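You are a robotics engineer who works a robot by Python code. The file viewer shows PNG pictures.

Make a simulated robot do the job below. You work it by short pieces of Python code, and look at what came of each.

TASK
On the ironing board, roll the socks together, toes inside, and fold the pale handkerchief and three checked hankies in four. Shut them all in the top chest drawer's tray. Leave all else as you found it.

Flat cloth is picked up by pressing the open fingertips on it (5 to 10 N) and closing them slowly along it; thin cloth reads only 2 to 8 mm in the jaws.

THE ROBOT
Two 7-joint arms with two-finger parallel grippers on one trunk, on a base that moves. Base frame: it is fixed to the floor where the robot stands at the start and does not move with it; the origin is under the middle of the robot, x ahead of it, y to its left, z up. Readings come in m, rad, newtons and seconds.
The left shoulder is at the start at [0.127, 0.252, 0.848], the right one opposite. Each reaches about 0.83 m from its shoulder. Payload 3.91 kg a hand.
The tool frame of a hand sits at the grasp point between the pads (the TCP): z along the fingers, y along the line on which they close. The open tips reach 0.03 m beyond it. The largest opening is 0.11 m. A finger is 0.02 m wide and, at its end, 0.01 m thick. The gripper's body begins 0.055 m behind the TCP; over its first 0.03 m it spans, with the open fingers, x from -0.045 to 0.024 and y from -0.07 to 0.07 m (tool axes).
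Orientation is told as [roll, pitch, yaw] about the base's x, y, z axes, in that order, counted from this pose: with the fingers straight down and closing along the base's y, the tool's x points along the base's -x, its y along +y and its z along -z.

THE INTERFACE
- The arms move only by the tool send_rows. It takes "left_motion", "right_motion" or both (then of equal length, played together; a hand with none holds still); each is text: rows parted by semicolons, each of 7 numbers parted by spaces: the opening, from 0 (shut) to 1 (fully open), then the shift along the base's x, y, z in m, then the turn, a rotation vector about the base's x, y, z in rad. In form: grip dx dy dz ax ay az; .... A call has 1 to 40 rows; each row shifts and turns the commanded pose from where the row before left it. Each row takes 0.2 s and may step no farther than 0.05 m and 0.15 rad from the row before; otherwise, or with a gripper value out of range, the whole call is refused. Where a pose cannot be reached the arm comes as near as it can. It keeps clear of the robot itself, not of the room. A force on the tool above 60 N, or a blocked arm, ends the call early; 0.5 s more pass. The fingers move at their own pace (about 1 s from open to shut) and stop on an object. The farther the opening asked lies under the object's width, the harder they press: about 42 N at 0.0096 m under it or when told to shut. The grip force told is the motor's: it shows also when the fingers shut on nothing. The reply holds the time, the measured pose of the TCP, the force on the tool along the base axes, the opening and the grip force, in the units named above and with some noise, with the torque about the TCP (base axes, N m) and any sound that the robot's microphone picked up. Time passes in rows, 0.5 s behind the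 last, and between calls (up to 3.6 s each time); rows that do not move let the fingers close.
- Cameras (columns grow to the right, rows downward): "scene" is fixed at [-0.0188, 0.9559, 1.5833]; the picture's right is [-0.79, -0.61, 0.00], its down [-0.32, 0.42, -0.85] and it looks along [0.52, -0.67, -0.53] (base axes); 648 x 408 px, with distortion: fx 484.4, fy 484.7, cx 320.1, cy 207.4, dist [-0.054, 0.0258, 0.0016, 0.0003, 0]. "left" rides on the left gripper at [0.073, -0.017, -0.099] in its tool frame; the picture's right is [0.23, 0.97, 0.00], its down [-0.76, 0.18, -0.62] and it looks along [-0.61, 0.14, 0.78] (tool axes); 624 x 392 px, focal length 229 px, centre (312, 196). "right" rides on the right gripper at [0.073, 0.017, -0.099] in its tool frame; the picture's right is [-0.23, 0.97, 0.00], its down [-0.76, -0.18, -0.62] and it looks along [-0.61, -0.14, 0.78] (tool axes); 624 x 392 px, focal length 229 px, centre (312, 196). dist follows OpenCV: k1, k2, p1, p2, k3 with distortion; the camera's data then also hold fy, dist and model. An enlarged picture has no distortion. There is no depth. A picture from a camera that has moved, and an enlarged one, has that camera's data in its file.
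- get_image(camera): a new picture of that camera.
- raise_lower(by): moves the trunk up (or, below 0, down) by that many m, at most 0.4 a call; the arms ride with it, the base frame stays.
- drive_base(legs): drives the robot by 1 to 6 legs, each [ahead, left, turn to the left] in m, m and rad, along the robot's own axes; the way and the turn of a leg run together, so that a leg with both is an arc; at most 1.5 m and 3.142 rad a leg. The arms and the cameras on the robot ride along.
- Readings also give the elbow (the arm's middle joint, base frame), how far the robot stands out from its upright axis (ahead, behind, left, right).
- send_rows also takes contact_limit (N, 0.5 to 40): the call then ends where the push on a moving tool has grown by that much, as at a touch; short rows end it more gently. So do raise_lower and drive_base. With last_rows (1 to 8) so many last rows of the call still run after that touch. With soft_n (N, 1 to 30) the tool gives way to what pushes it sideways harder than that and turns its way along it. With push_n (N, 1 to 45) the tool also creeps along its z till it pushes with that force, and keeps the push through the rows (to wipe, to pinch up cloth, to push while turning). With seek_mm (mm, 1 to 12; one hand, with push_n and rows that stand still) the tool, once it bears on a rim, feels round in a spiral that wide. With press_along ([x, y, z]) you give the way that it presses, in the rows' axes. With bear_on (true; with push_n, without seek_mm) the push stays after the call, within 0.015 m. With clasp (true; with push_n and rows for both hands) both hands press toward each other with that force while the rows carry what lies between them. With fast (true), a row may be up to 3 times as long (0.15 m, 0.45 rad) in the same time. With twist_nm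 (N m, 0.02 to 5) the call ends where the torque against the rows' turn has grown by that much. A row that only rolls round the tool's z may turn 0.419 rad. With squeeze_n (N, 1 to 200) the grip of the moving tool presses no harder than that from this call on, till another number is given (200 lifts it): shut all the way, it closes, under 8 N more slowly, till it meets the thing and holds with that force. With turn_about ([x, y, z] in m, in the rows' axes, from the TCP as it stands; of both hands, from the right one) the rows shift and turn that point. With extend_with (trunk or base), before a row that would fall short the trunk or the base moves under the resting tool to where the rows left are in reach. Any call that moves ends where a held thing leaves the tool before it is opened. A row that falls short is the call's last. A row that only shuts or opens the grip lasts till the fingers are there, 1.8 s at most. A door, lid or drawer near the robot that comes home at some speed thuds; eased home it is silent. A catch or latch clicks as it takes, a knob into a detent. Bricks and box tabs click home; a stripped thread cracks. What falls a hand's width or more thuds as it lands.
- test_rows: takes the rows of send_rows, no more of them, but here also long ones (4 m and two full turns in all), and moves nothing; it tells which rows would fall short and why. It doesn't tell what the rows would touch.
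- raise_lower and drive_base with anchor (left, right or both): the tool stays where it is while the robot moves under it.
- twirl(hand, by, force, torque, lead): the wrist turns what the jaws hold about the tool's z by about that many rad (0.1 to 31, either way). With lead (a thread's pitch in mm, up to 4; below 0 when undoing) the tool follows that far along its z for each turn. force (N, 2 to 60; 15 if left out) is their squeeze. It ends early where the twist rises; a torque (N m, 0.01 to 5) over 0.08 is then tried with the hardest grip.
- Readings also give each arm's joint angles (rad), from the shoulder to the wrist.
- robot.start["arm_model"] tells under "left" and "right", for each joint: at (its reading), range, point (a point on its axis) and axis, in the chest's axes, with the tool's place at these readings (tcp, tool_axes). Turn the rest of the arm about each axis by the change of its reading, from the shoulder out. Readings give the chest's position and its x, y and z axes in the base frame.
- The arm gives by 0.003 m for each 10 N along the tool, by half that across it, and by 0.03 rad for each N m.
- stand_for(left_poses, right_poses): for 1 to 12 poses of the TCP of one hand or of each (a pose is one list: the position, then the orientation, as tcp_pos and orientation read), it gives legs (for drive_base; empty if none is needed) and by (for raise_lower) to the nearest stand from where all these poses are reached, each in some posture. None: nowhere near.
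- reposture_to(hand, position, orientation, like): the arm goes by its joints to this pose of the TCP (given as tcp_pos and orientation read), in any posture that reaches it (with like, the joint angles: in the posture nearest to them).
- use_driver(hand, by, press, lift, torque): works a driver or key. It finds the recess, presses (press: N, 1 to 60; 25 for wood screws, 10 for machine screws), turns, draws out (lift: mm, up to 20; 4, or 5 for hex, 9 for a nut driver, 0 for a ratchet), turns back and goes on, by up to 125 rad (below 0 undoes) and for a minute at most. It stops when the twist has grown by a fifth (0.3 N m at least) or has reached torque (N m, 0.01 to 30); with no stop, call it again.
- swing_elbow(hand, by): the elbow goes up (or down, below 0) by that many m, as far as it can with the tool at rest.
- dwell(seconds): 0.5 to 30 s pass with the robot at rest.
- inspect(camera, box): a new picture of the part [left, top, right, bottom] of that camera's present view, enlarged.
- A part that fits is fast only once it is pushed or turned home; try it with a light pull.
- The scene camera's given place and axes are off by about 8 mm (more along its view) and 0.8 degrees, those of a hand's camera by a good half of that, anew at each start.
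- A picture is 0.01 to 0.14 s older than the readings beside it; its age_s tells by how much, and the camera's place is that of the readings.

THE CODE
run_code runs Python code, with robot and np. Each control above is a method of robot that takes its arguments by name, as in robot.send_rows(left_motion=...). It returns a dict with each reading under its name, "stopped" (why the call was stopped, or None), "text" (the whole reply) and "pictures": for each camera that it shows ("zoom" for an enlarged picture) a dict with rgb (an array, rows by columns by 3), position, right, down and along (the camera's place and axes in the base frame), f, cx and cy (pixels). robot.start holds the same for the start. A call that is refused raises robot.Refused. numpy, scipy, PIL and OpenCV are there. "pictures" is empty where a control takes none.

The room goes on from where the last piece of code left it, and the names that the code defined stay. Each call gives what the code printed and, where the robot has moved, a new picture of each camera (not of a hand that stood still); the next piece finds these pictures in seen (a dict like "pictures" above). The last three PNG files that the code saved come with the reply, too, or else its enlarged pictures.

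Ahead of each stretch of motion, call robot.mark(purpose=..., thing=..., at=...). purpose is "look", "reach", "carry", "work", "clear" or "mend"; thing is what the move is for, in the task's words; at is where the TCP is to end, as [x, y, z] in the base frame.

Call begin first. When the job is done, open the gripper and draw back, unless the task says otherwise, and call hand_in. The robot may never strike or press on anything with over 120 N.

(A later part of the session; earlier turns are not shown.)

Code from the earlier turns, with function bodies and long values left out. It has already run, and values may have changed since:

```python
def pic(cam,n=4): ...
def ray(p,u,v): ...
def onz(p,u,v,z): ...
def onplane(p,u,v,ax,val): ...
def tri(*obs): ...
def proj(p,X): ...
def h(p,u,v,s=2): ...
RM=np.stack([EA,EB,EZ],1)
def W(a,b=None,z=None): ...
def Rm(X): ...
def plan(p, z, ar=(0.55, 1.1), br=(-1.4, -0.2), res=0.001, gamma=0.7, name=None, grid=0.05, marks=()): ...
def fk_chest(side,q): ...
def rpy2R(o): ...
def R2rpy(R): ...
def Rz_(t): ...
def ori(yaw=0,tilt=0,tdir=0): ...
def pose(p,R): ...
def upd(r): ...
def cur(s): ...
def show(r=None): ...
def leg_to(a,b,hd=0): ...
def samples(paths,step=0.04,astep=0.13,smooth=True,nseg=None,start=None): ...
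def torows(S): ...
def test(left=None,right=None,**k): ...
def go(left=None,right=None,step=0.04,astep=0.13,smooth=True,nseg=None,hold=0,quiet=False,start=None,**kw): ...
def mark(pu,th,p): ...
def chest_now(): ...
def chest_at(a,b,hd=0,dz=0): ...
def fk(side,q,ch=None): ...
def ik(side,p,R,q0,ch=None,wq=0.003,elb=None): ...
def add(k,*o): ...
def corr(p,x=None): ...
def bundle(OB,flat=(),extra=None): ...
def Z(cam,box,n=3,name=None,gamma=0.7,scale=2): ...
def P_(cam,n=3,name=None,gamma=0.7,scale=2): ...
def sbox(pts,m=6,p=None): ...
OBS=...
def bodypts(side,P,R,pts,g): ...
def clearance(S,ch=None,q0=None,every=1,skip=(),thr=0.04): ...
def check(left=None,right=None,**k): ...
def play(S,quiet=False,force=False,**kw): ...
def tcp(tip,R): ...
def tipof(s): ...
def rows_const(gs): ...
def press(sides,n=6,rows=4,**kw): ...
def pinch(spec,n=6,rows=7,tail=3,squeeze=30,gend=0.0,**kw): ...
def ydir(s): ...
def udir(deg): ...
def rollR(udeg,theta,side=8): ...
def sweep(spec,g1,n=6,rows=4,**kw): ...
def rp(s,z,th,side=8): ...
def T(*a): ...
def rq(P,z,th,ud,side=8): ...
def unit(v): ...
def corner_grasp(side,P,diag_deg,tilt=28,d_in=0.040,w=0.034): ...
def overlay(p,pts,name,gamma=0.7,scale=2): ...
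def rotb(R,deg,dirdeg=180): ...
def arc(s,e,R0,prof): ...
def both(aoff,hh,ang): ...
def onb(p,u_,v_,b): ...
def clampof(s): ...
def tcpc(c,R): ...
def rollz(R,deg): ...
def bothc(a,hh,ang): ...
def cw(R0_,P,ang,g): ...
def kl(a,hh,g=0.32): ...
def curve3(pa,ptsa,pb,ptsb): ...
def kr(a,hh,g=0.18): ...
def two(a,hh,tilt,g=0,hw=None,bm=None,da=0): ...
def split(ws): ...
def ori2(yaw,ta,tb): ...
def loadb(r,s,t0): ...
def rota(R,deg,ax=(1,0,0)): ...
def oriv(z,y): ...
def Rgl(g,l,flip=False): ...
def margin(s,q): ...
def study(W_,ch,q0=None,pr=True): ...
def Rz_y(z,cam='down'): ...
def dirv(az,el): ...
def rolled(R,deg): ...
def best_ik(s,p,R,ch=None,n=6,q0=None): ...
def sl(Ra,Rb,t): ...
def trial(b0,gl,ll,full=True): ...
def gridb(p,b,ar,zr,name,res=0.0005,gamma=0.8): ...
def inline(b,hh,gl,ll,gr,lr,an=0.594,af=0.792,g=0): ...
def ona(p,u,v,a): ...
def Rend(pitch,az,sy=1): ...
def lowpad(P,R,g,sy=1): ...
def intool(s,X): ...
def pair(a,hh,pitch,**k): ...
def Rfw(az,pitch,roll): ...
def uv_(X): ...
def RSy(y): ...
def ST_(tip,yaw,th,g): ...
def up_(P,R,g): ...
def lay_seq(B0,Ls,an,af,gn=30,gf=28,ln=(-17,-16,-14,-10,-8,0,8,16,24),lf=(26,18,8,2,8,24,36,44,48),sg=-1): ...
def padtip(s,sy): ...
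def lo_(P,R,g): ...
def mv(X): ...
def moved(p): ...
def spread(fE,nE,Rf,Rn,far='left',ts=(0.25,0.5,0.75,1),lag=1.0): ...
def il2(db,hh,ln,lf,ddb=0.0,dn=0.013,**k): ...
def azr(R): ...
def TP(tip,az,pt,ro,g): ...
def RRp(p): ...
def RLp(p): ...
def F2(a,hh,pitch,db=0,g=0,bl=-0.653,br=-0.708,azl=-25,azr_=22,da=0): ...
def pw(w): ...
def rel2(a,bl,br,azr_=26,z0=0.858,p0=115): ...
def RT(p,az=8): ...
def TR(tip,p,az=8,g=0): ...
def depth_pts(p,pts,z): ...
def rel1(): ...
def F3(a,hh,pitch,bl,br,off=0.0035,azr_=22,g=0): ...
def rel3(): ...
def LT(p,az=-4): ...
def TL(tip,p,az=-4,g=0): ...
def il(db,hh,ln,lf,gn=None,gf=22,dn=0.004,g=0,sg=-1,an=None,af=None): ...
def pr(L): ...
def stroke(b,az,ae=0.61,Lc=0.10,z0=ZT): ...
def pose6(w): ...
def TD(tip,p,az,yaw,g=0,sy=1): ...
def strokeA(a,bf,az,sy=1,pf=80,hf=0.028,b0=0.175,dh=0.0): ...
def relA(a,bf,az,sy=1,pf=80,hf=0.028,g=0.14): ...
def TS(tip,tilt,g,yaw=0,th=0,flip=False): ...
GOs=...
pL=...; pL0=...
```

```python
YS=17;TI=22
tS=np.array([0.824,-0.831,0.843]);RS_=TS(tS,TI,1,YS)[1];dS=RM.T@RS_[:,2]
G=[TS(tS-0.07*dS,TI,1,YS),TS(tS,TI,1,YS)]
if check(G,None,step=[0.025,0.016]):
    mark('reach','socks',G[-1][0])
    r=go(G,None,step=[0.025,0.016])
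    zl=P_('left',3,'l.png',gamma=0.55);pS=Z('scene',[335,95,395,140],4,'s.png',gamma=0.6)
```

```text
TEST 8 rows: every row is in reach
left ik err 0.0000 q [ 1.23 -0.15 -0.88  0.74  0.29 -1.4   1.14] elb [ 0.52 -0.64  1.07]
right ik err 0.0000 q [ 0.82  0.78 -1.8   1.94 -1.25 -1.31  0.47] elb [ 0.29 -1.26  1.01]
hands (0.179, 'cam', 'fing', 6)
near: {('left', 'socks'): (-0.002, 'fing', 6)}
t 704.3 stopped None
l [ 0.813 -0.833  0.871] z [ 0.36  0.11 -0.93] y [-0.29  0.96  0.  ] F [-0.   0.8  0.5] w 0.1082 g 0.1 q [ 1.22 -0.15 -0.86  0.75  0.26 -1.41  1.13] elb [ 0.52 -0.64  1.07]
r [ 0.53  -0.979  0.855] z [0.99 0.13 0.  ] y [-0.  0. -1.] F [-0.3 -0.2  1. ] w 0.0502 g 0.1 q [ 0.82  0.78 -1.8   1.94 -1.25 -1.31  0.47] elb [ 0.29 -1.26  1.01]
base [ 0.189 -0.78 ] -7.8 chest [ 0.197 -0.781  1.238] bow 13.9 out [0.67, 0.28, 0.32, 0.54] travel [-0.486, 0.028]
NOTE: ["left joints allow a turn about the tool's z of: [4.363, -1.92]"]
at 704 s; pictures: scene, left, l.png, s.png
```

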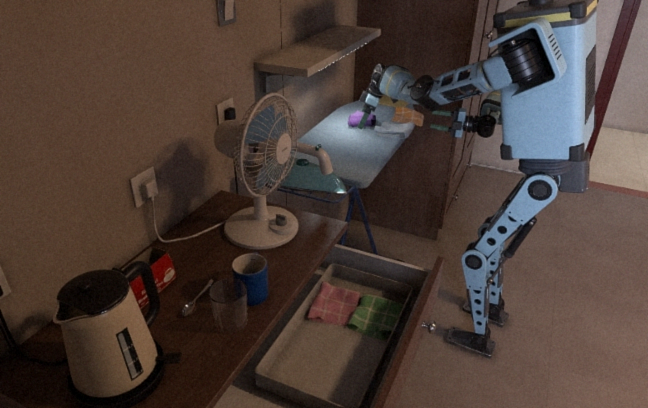

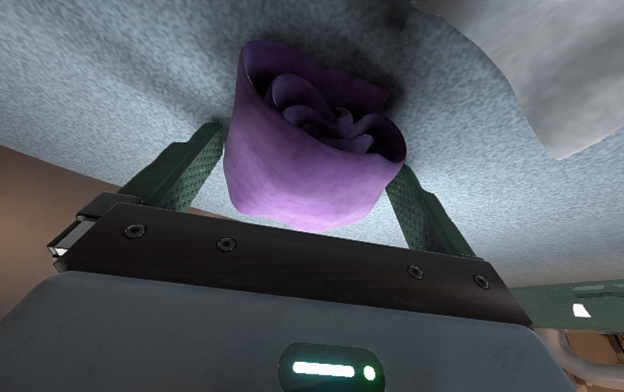

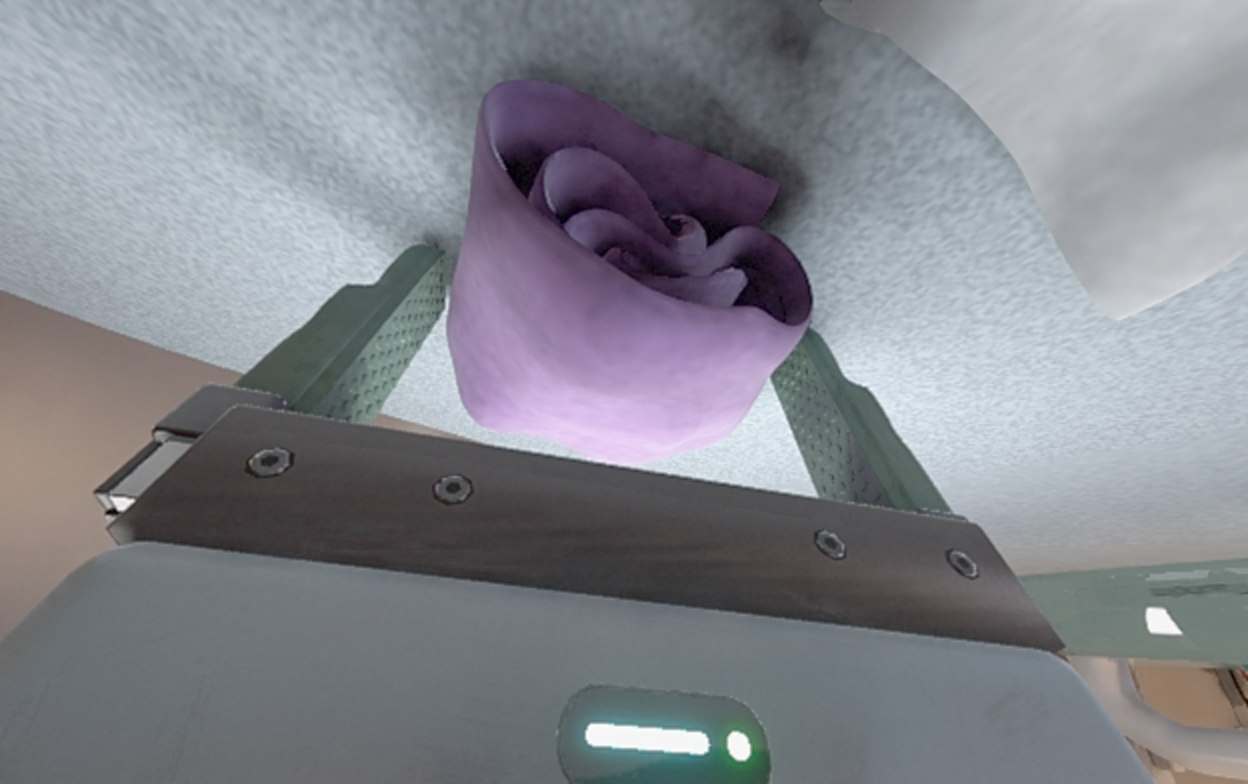

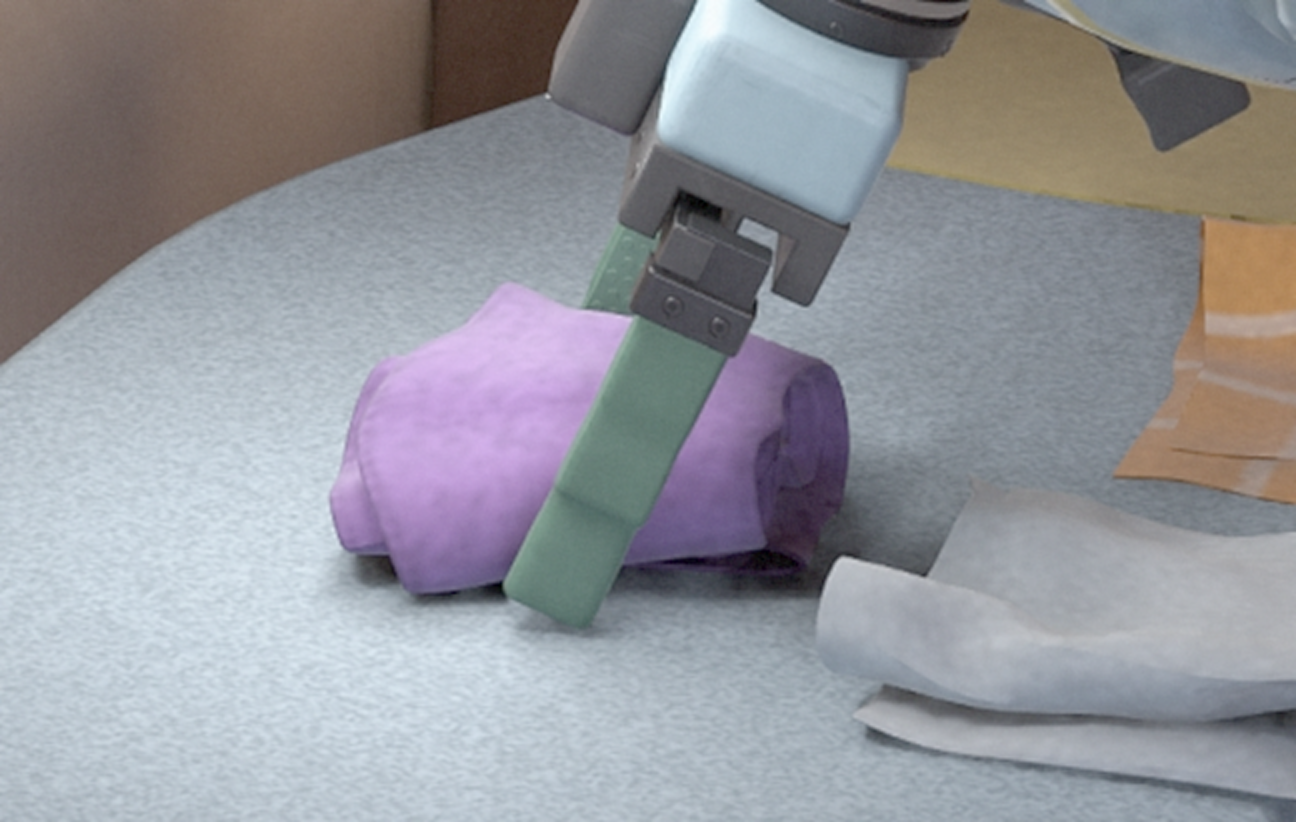

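```python
r=go([TS(tS,TI,0.3,YS)],None,nseg=[9])
zl=P_('left',3,'l.png',gamma=0.5);pS=Z('scene',[335,95,395,140],4,'s.png',gamma=0.6);zr=Z('right',[285,95,355,180],6,'zr.png',gamma=0.5)
```

```text
t 721.9 stopped None
l [ 0.814 -0.833  0.871] z [ 0.36  0.11 -0.93] y [-0.29  0.96  0.  ] F [0.2 1.2 0.7] w 0.033 g 1.5 q [ 1.23 -0.15 -0.86  0.74  0.26 -1.4   1.13] elb [ 0.52 -0.65  1.07]
r [ 0.53  -0.979  0.855] z [0.99 0.13 0.  ] y [-0.  0. -1.] F [-0.3 -0.2  1.2] w 0.0502 g 0.0 q [ 0.82  0.78 -1.8   1.94 -1.25 -1.31  0.47] elb [ 0.29 -1.26  1.01]
base [ 0.189 -0.78 ] -7.8 chest [ 0.197 -0.781  1.238] bow 13.9 out [0.65, 0.28, 0.32, 0.54] travel [-0.486, 0.028]
NOTE: ["left joints allow a turn about the tool's z of: [4.363, -1.92]"]
at 722 s; pictures: scene, left, l.png, s.png, zr.png
```

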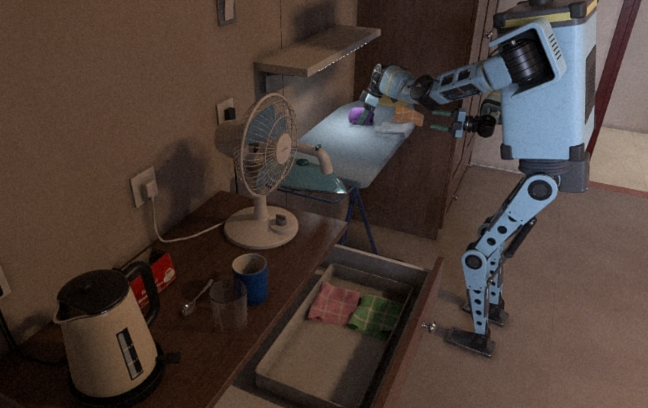

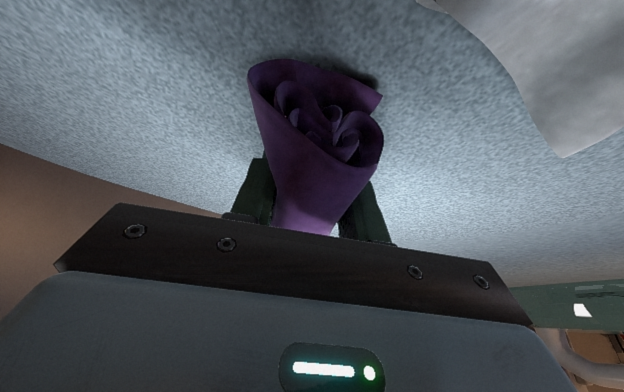

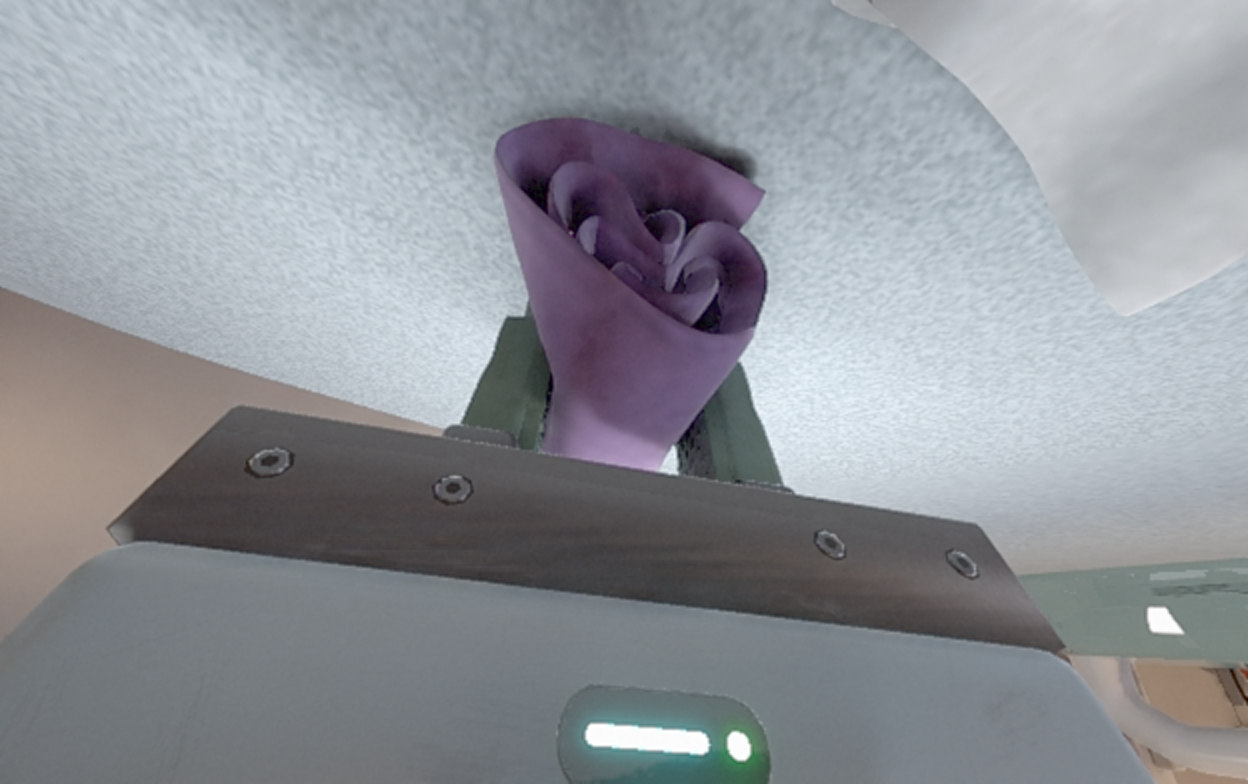

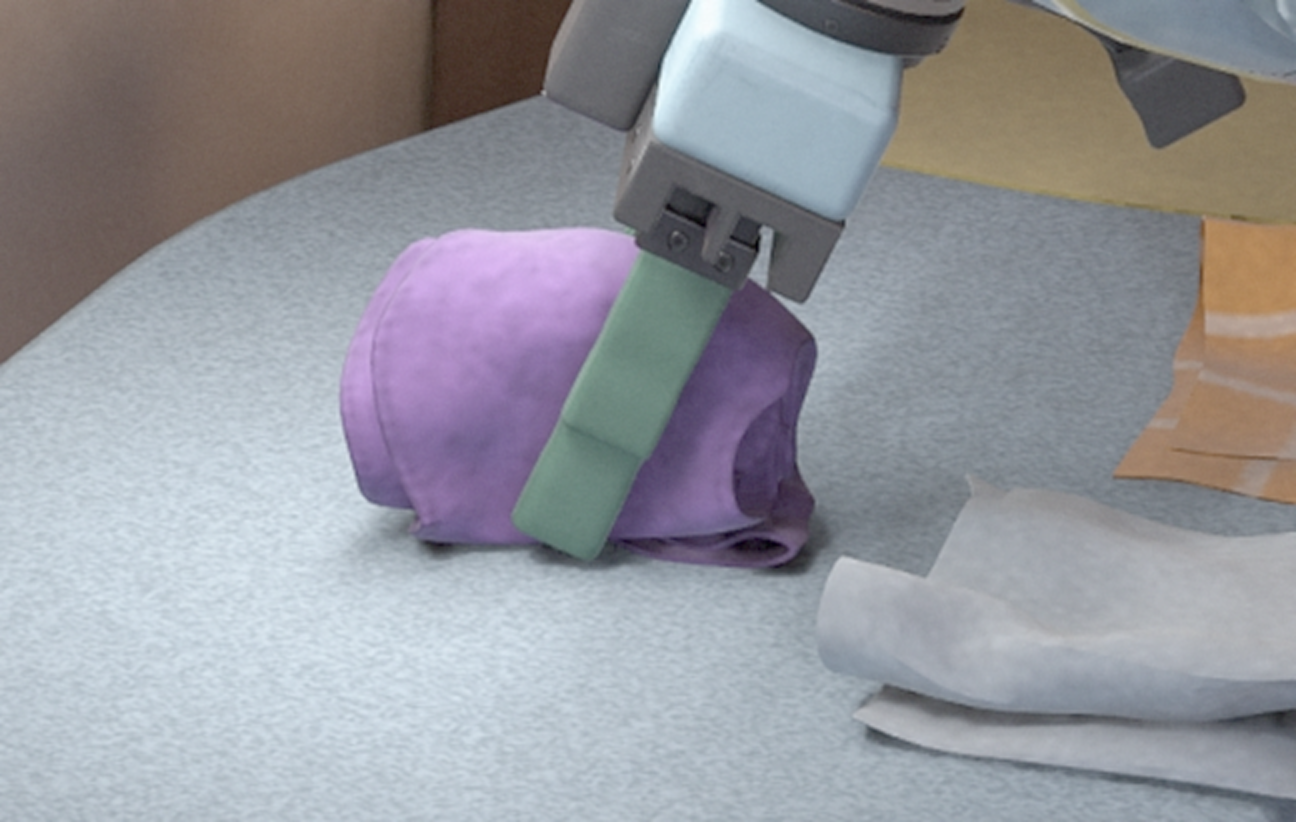

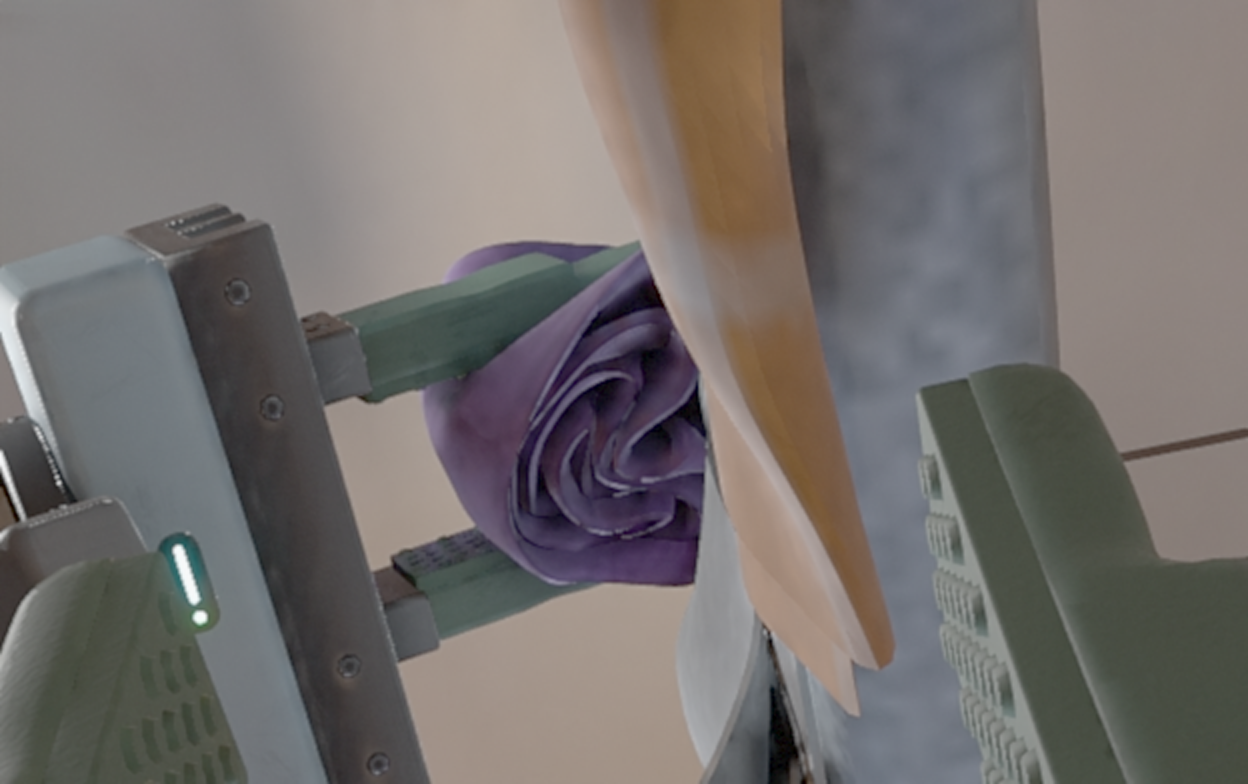

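```python
r=go([TS(tS,TI,0.0,YS)],None,nseg=[1],squeeze_n=7)
mark('carry','socks',tcp([0.565,0.135,0.668],RS_))
r=go([TS(tS+[-0.004,0,0.02],TI,0,YS),TS(tS+[-0.02,0,0.075],TI,0,YS)],None,step=0.014)
zl=P_('left',3,'l.png',gamma=0.5);pS=Z('scene',[335,85,405,140],4,'s.png',gamma=0.6);zr=Z('right',[265,90,355,190],6,'zr.png',gamma=0.5)
```

```text
t 723.1 stopped None
l [ 0.812 -0.835  0.87 ] z [ 0.36  0.11 -0.93] y [-0.28  0.96 -0.  ] F [0.5 0.4 1.6] w 0.0234 g 5.5 q [ 1.22 -0.15 -0.86  0.75  0.26 -1.4   1.12] elb [ 0.52 -0.64  1.07]
r [ 0.53  -0.979  0.855] z [0.99 0.13 0.  ] y [-0.  0. -1.] F [-0.3 -0.1  0.9] w 0.0502 g 0.0 q [ 0.82  0.78 -1.8   1.94 -1.25 -1.31  0.47] elb [ 0.29 -1.26  1.01]
base [ 0.189 -0.78 ] -7.8 chest [ 0.196 -0.781  1.238] bow 13.8 out [0.65, 0.28, 0.32, 0.54] travel [-0.486, 0.028]
NOTE: ["left joints allow a turn about the tool's z of: [4.363, -1.92]"]
t 725.1 stopped None
l [ 0.794 -0.833  0.946] z [ 0.35  0.11 -0.93] y [-0.29  0.96  0.  ] F [ 0.2  0.6 -0.3] w 0.0234 g 5.2 q [ 1.24 -0.08 -0.84  1.04  0.31 -1.67  1.16] elb [ 0.53 -0.62  1.07]
r [ 0.53  -0.979  0.855] z [0.99 0.13 0.  ] y [-0.  0. -1.] F [-0.5 -0.2  0.9] w 0.0502 g 0.1 q [ 0.82  0.78 -1.8   1.94 -1.25 -1.31  0.47] elb [ 0.29 -1.26  1.01]
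base [ 0.189 -0.78 ] -7.8 chest [ 0.197 -0.781  1.238] bow 13.9 out [0.63, 0.28, 0.31, 0.54] travel [-0.486, 0.028]
NOTE: ["left joints allow a turn about the tool's z of: [4.538, -2.094]"]
at 725 s; pictures: scene, left, l.png, s.png, zr.png
```

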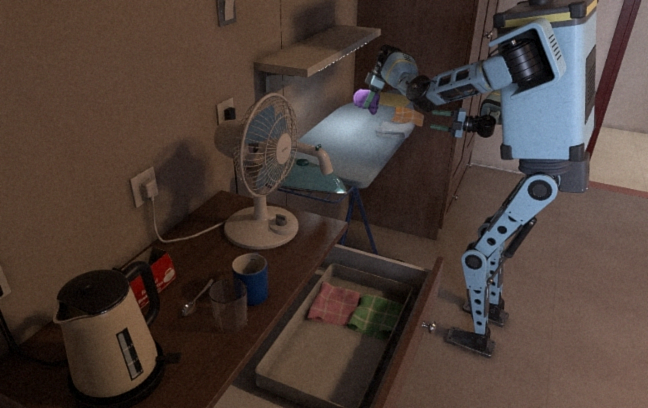

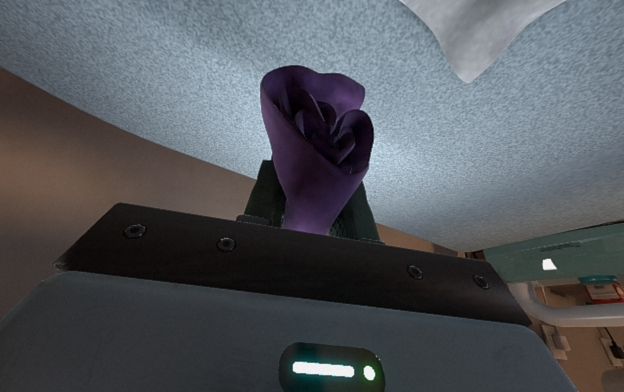

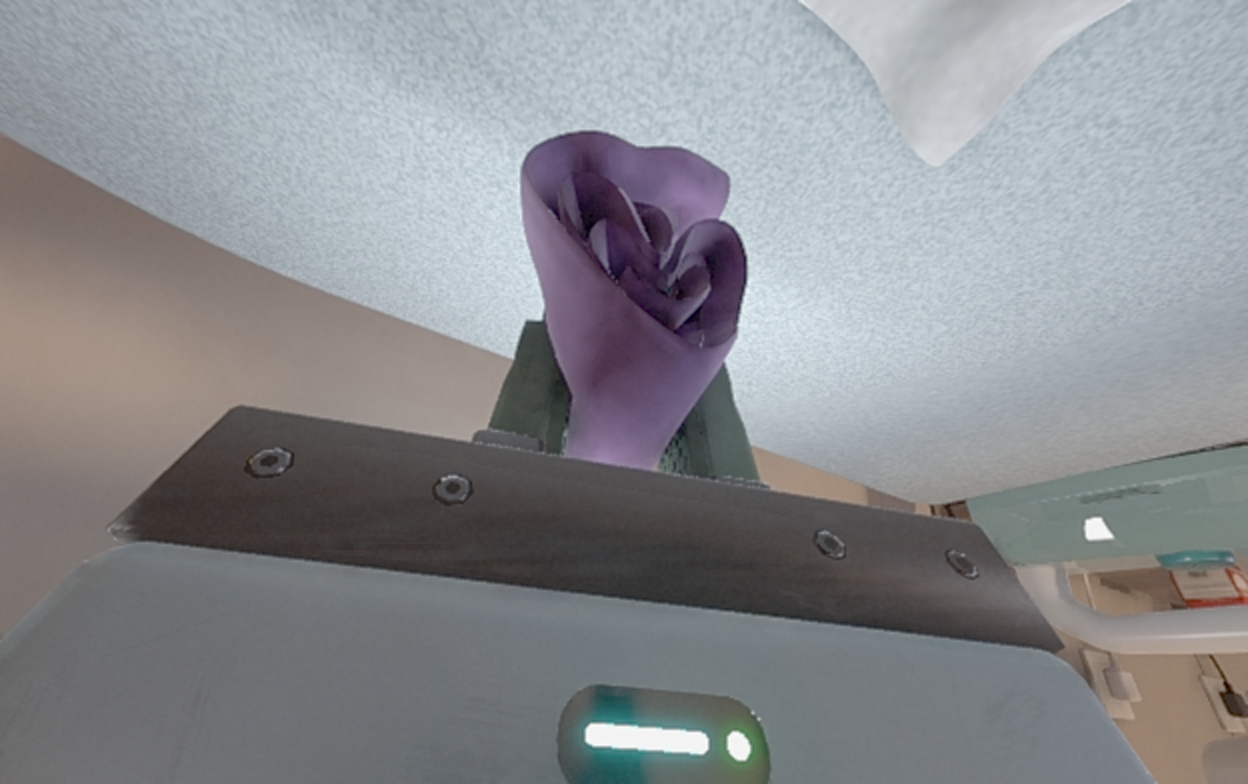

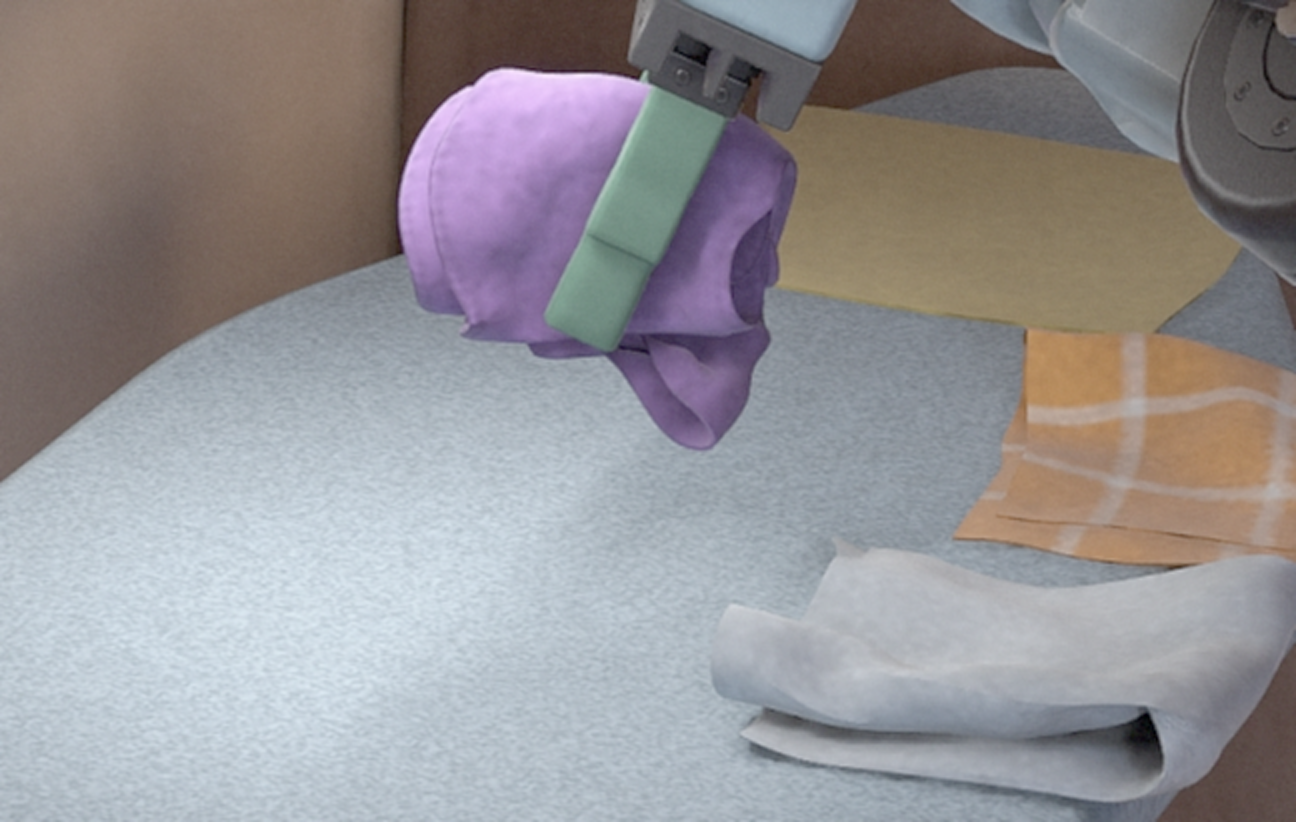

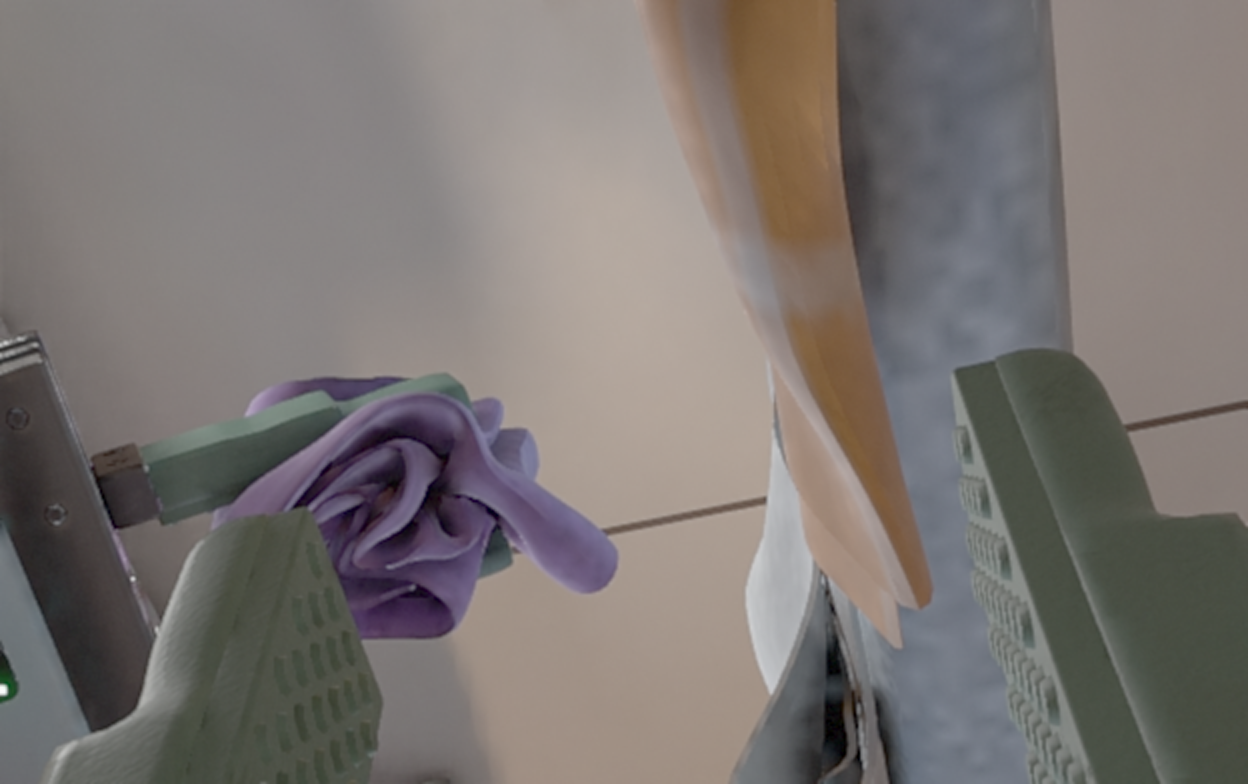

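```python
OBS.pop('socks',None)
r=upd(robot.drive_base(legs=[leg_to(0.19,-0.53,-7.8)]));show()
CS=[TS([0.70,-0.49,0.925],TI,0,12),TS([0.585,-0.33,0.90],TI,0,6),TS([0.548,-0.10,0.86],TI,0,2),TS([0.545,0.10,0.81],TI,0,0),TS([0.552,0.168,0.72],TI,0,0),TS([0.562,0.162,0.695],TI,0,0)]
print(check(CS+[TS([0.566,0.128,0.666],TI,0,0)],None,step=[0.035,0.04,0.04,0.04,0.03,0.015,0.01]))
```

```text
t 734.1 stopped None
l [ 0.795 -0.587  0.946] z [ 0.35  0.11 -0.93] y [-0.29  0.96  0.  ] F [-0.2  0.9 -0.1] w 0.0234 g 4.7 q [ 1.24 -0.08 -0.84  1.04  0.31 -1.67  1.16] elb [ 0.53 -0.38  1.07]
r [ 0.53  -0.732  0.855] z [ 0.99  0.12 -0.  ] y [-0.  0. -1.] F [-0.3 -0.1  1.2] w 0.0502 g 0.0 q [ 0.82  0.78 -1.8   1.94 -1.25 -1.31  0.47] elb [ 0.28 -1.01  1.01]
base [ 0.189 -0.531] -8.1 chest [ 0.197 -0.533  1.238] bow 13.8 out [0.63, 0.28, 0.31, 0.53] travel [-0.486, 0.028]
TEST 33 rows: every row is in reach
left ik err 0.0001 q [ 0.    0.83  0.26  0.95  1.25 -0.82 -0.69] elb [ 0.26 -0.03  1.01]
right ik err 0.0000 q [ 0.82  0.78 -1.8   1.94 -1.25 -1.31  0.47] elb [ 0.28 -1.01  1.01]
hands (0.188, 'cam', 'fing', 2)
near: {('left', 'chest'): (0.036, 'body', 32)}
True
at 734 s; pictures: scene, right, left
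```

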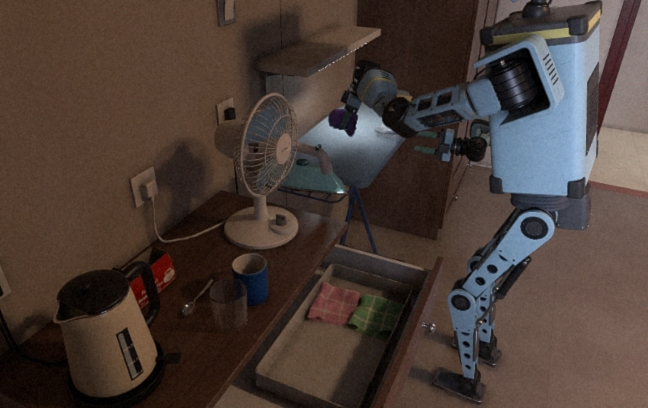

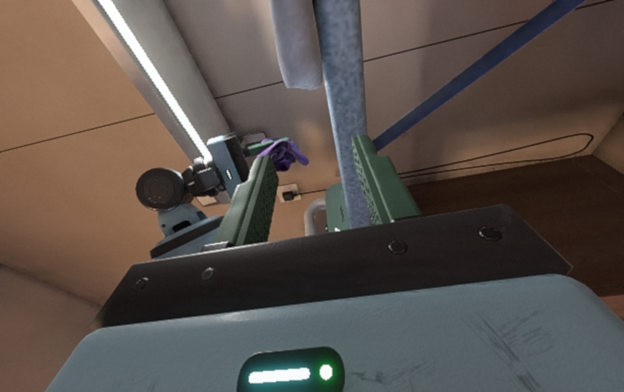

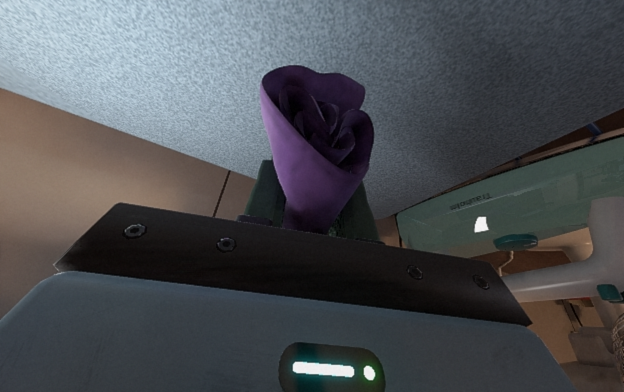

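```python
mark('carry','socks',tcp([0.566,0.128,0.666],TS([0,0,0],TI,0,0)[1]))
r=go(CS[:5],None,step=[0.035,0.04,0.04,0.04,0.028])
zl=P_('left',3,'l.png',gamma=0.5);pS=Z('scene',[265,275,385,385],3,'s.png',gamma=0.55)
```

```text
t 740.9 stopped None
l [0.541 0.168 0.747] z [ 0.37 -0.   -0.93] y [-0.  1. -0.] F [-0.1  0.8 -0.2] w 0.023 g 4.3 q [-0.19  1.06  0.16  0.99  1.61 -0.75 -0.7 ] elb [0.26 0.01 1.08]
r [ 0.53  -0.732  0.855] z [ 0.99  0.12 -0.  ] y [-0.  0. -1.] F [-0.2 -0.1  1.2] w 0.0502 g 0.0 q [ 0.82  0.78 -1.8   1.94 -1.25 -1.31  0.47] elb [ 0.28 -1.02  1.01]
base [ 0.189 -0.531] -8.1 chest [ 0.198 -0.533  1.238] bow 14.0 out [0.4, 0.28, 0.8, 0.54] travel [-0.486, 0.028]
NOTE: ["left joints allow a turn about the tool's z of: [2.269, -3.665]"]
at 741 s; pictures: scene, left, l.png, s.png
```

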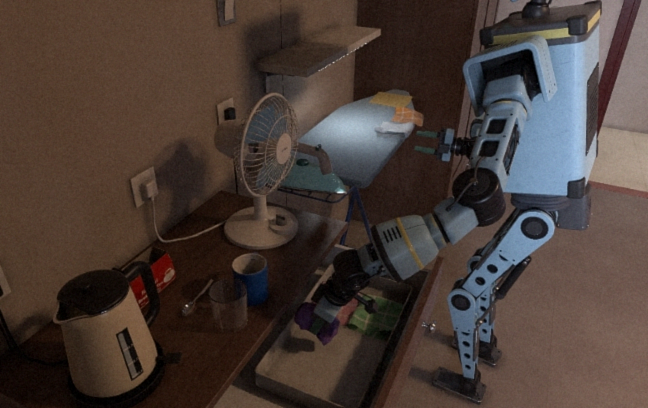

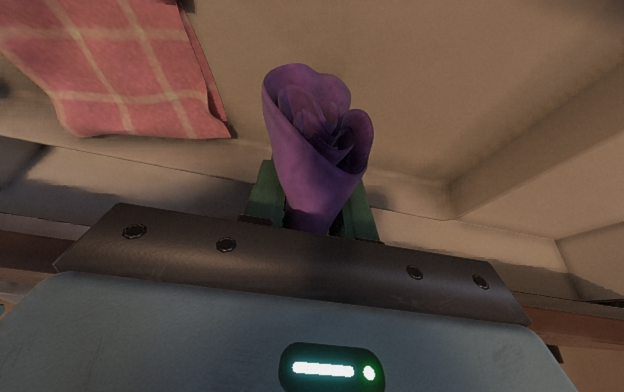

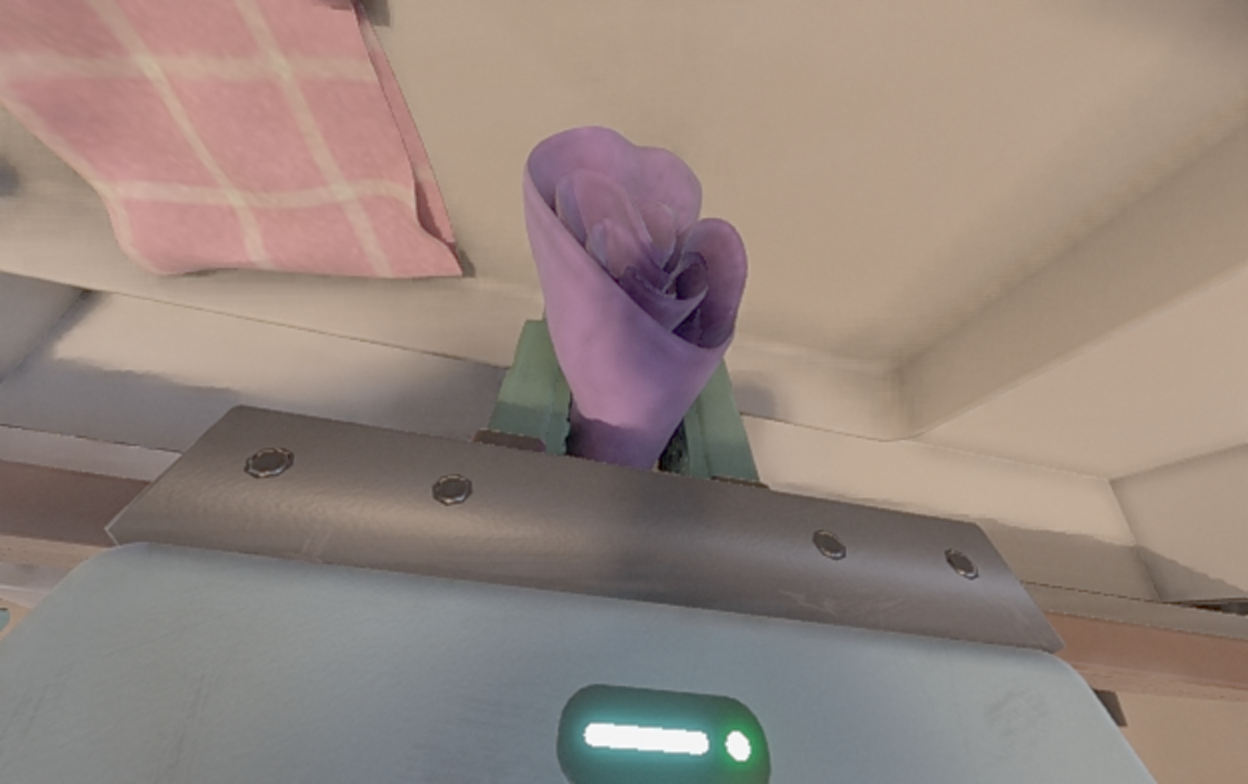

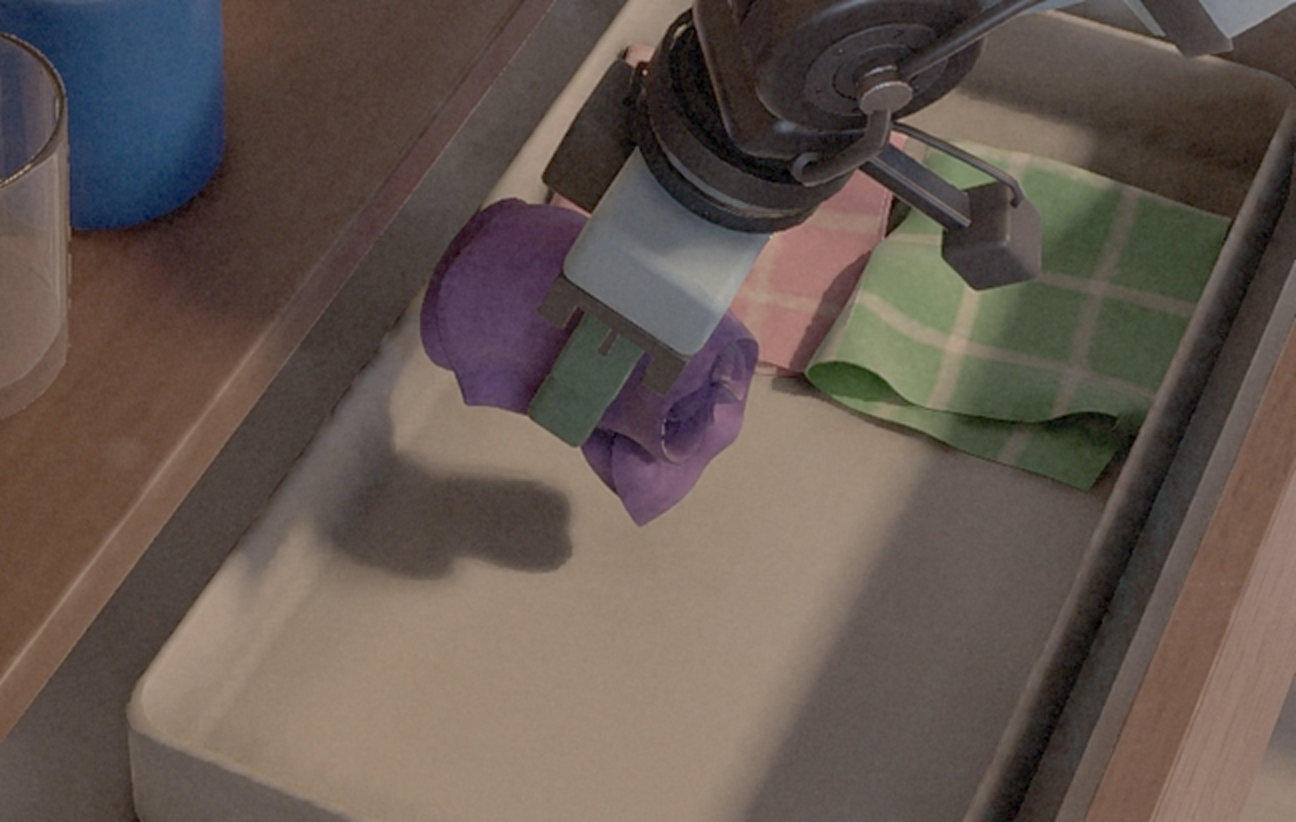

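```python
print(Rm(onz(zl,462/2,275/2,0.675)),Rm(onz(zl,400/2,90/2,0.662)),Rm(onz(pS,422/2,310/2,0.745)))
DN=[TS([0.562,0.163,0.694],TI,0,0),TS([0.565,0.145,0.677],TI,0,0),TS([0.566,0.131,0.666],TI,0,0)]
r=go(DN,None,step=0.009,quiet=True)
RLs=[TS([0.566,0.131,0.6675],TI,0.55,0),TS([0.562,0.131,0.684],TI,0.92,0),TS([0.540,0.131,0.745],TI,0.95,0)]
mark('clear','socks',RLs[-1][0])
r=go(RLs,None,step=[0.02,0.006,0.02],nseg=[5,4,0],squeeze_n=200)
zl=P_('left',3,'l.png',gamma=0.5);pS=Z('scene',[275,280,385,375],3,'s.png',gamma=0.55)
```

```text
[0.599 0.1   0.675] [0.532 0.082 0.662] [0.6   0.185 0.745]
t 746.4 stopped None
l [0.529 0.13  0.773] z [ 0.37 -0.   -0.93] y [-0.  1. -0.] F [0.3 1.4 0. ] w 0.1037 g 0.1 q [-0.53  1.13  0.31  1.3   1.56 -0.66 -0.43] elb [0.22 0.03 1.12]
r [ 0.53  -0.732  0.855] z [0.99 0.12 0.  ] y [-0.  0. -1.] F [-0.3 -0.1  1.2] w 0.0502 g 0.2 q [ 0.82  0.78 -1.8   1.94 -1.25 -1.31  0.47] elb [ 0.28 -1.02  1.01]
base [ 0.189 -0.531] -8.1 chest [ 0.198 -0.534  1.237] bow 14.0 out [0.4, 0.28, 0.77, 0.54] travel [-0.486, 0.028]
NOTE: ["left joints allow a turn about the tool's z of: [2.443, -3.491]"]
at 746 s; pictures: scene, left, l.png, s.png
```

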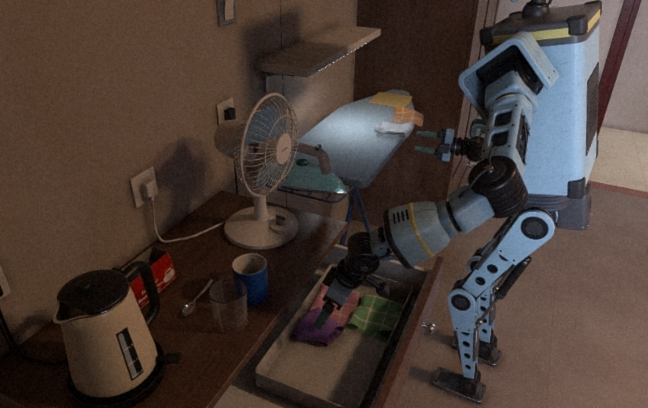

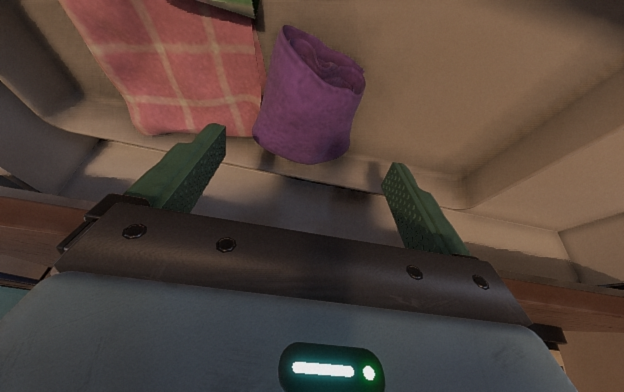

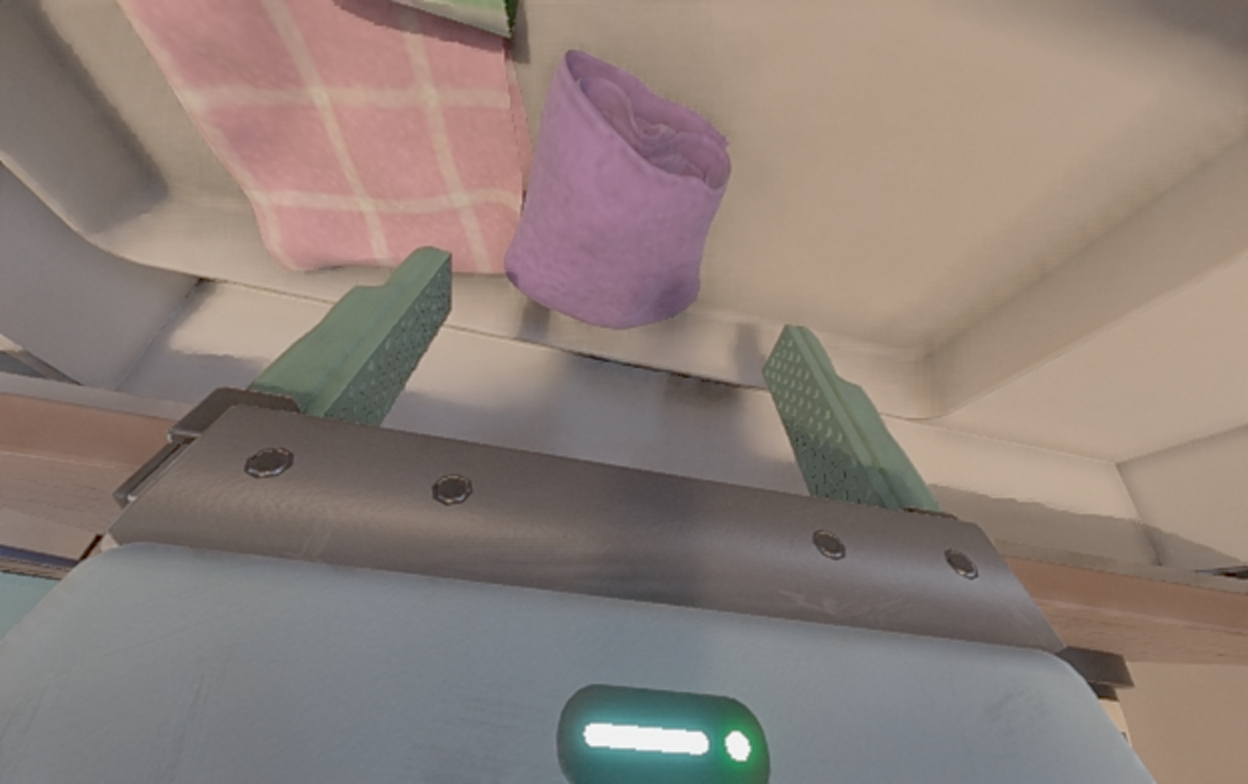

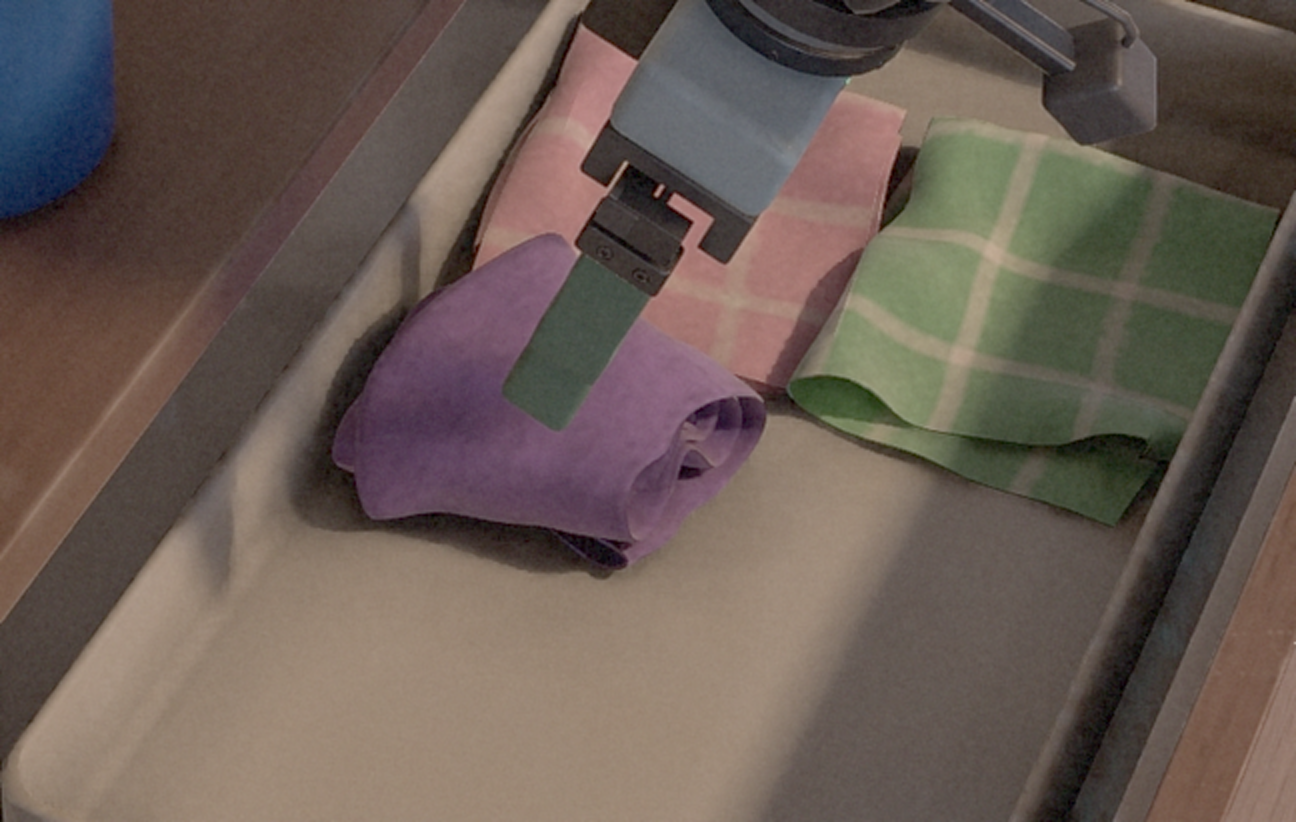

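```python
for uv,z in [((568,52),0.685),((730,165),0.685),((698,290),0.68),((507,268),0.68)]: print(Rm(onz(zl,uv[0]/2,uv[1]/2,z)))
print(T(h(zl,568,52),h(pS,762,402)),T(h(zl,725,140),h(pS,625,568)))
AZW=-8
BK=[TS([0.525,0.06,0.82],30,0.8,-10),TD([0.55,-0.12,0.875],35,-12,35,0.65),TD([0.56,-0.33,0.875],14,-8,8,0.55),TD([0.565,-0.50,0.855],2,AZW,0,0.52),lowpad([0.57,-0.57,0.818],LT(-4,AZW),0.52,1)]
print(check(BK,None,step=0.045,astep=0.14))
```

```text
[0.496 0.097 0.685]
[0.516 0.157 0.685]
[0.584 0.17  0.68 ]
[0.598 0.078 0.68 ]
(array([0.506, 0.095, 0.667]), [0.0019, 0.0019]) (array([0.524, 0.159, 0.655]), [0.0005, 0.0005])
TEST 23 rows: every row is in reach
left ik err 0.0001 q [-0.07 -0.02 -0.74  1.62 -2.06 -0.79  0.29] elb [ 0.17 -0.3   0.91]
right ik err 0.0000 q [ 0.82  0.78 -1.8   1.94 -1.25 -1.31  0.47] elb [ 0.28 -1.02  1.01]
hands (0.093, 'body', 'body', 24)
near: {}
True
at 746 s; pictures: scene
```

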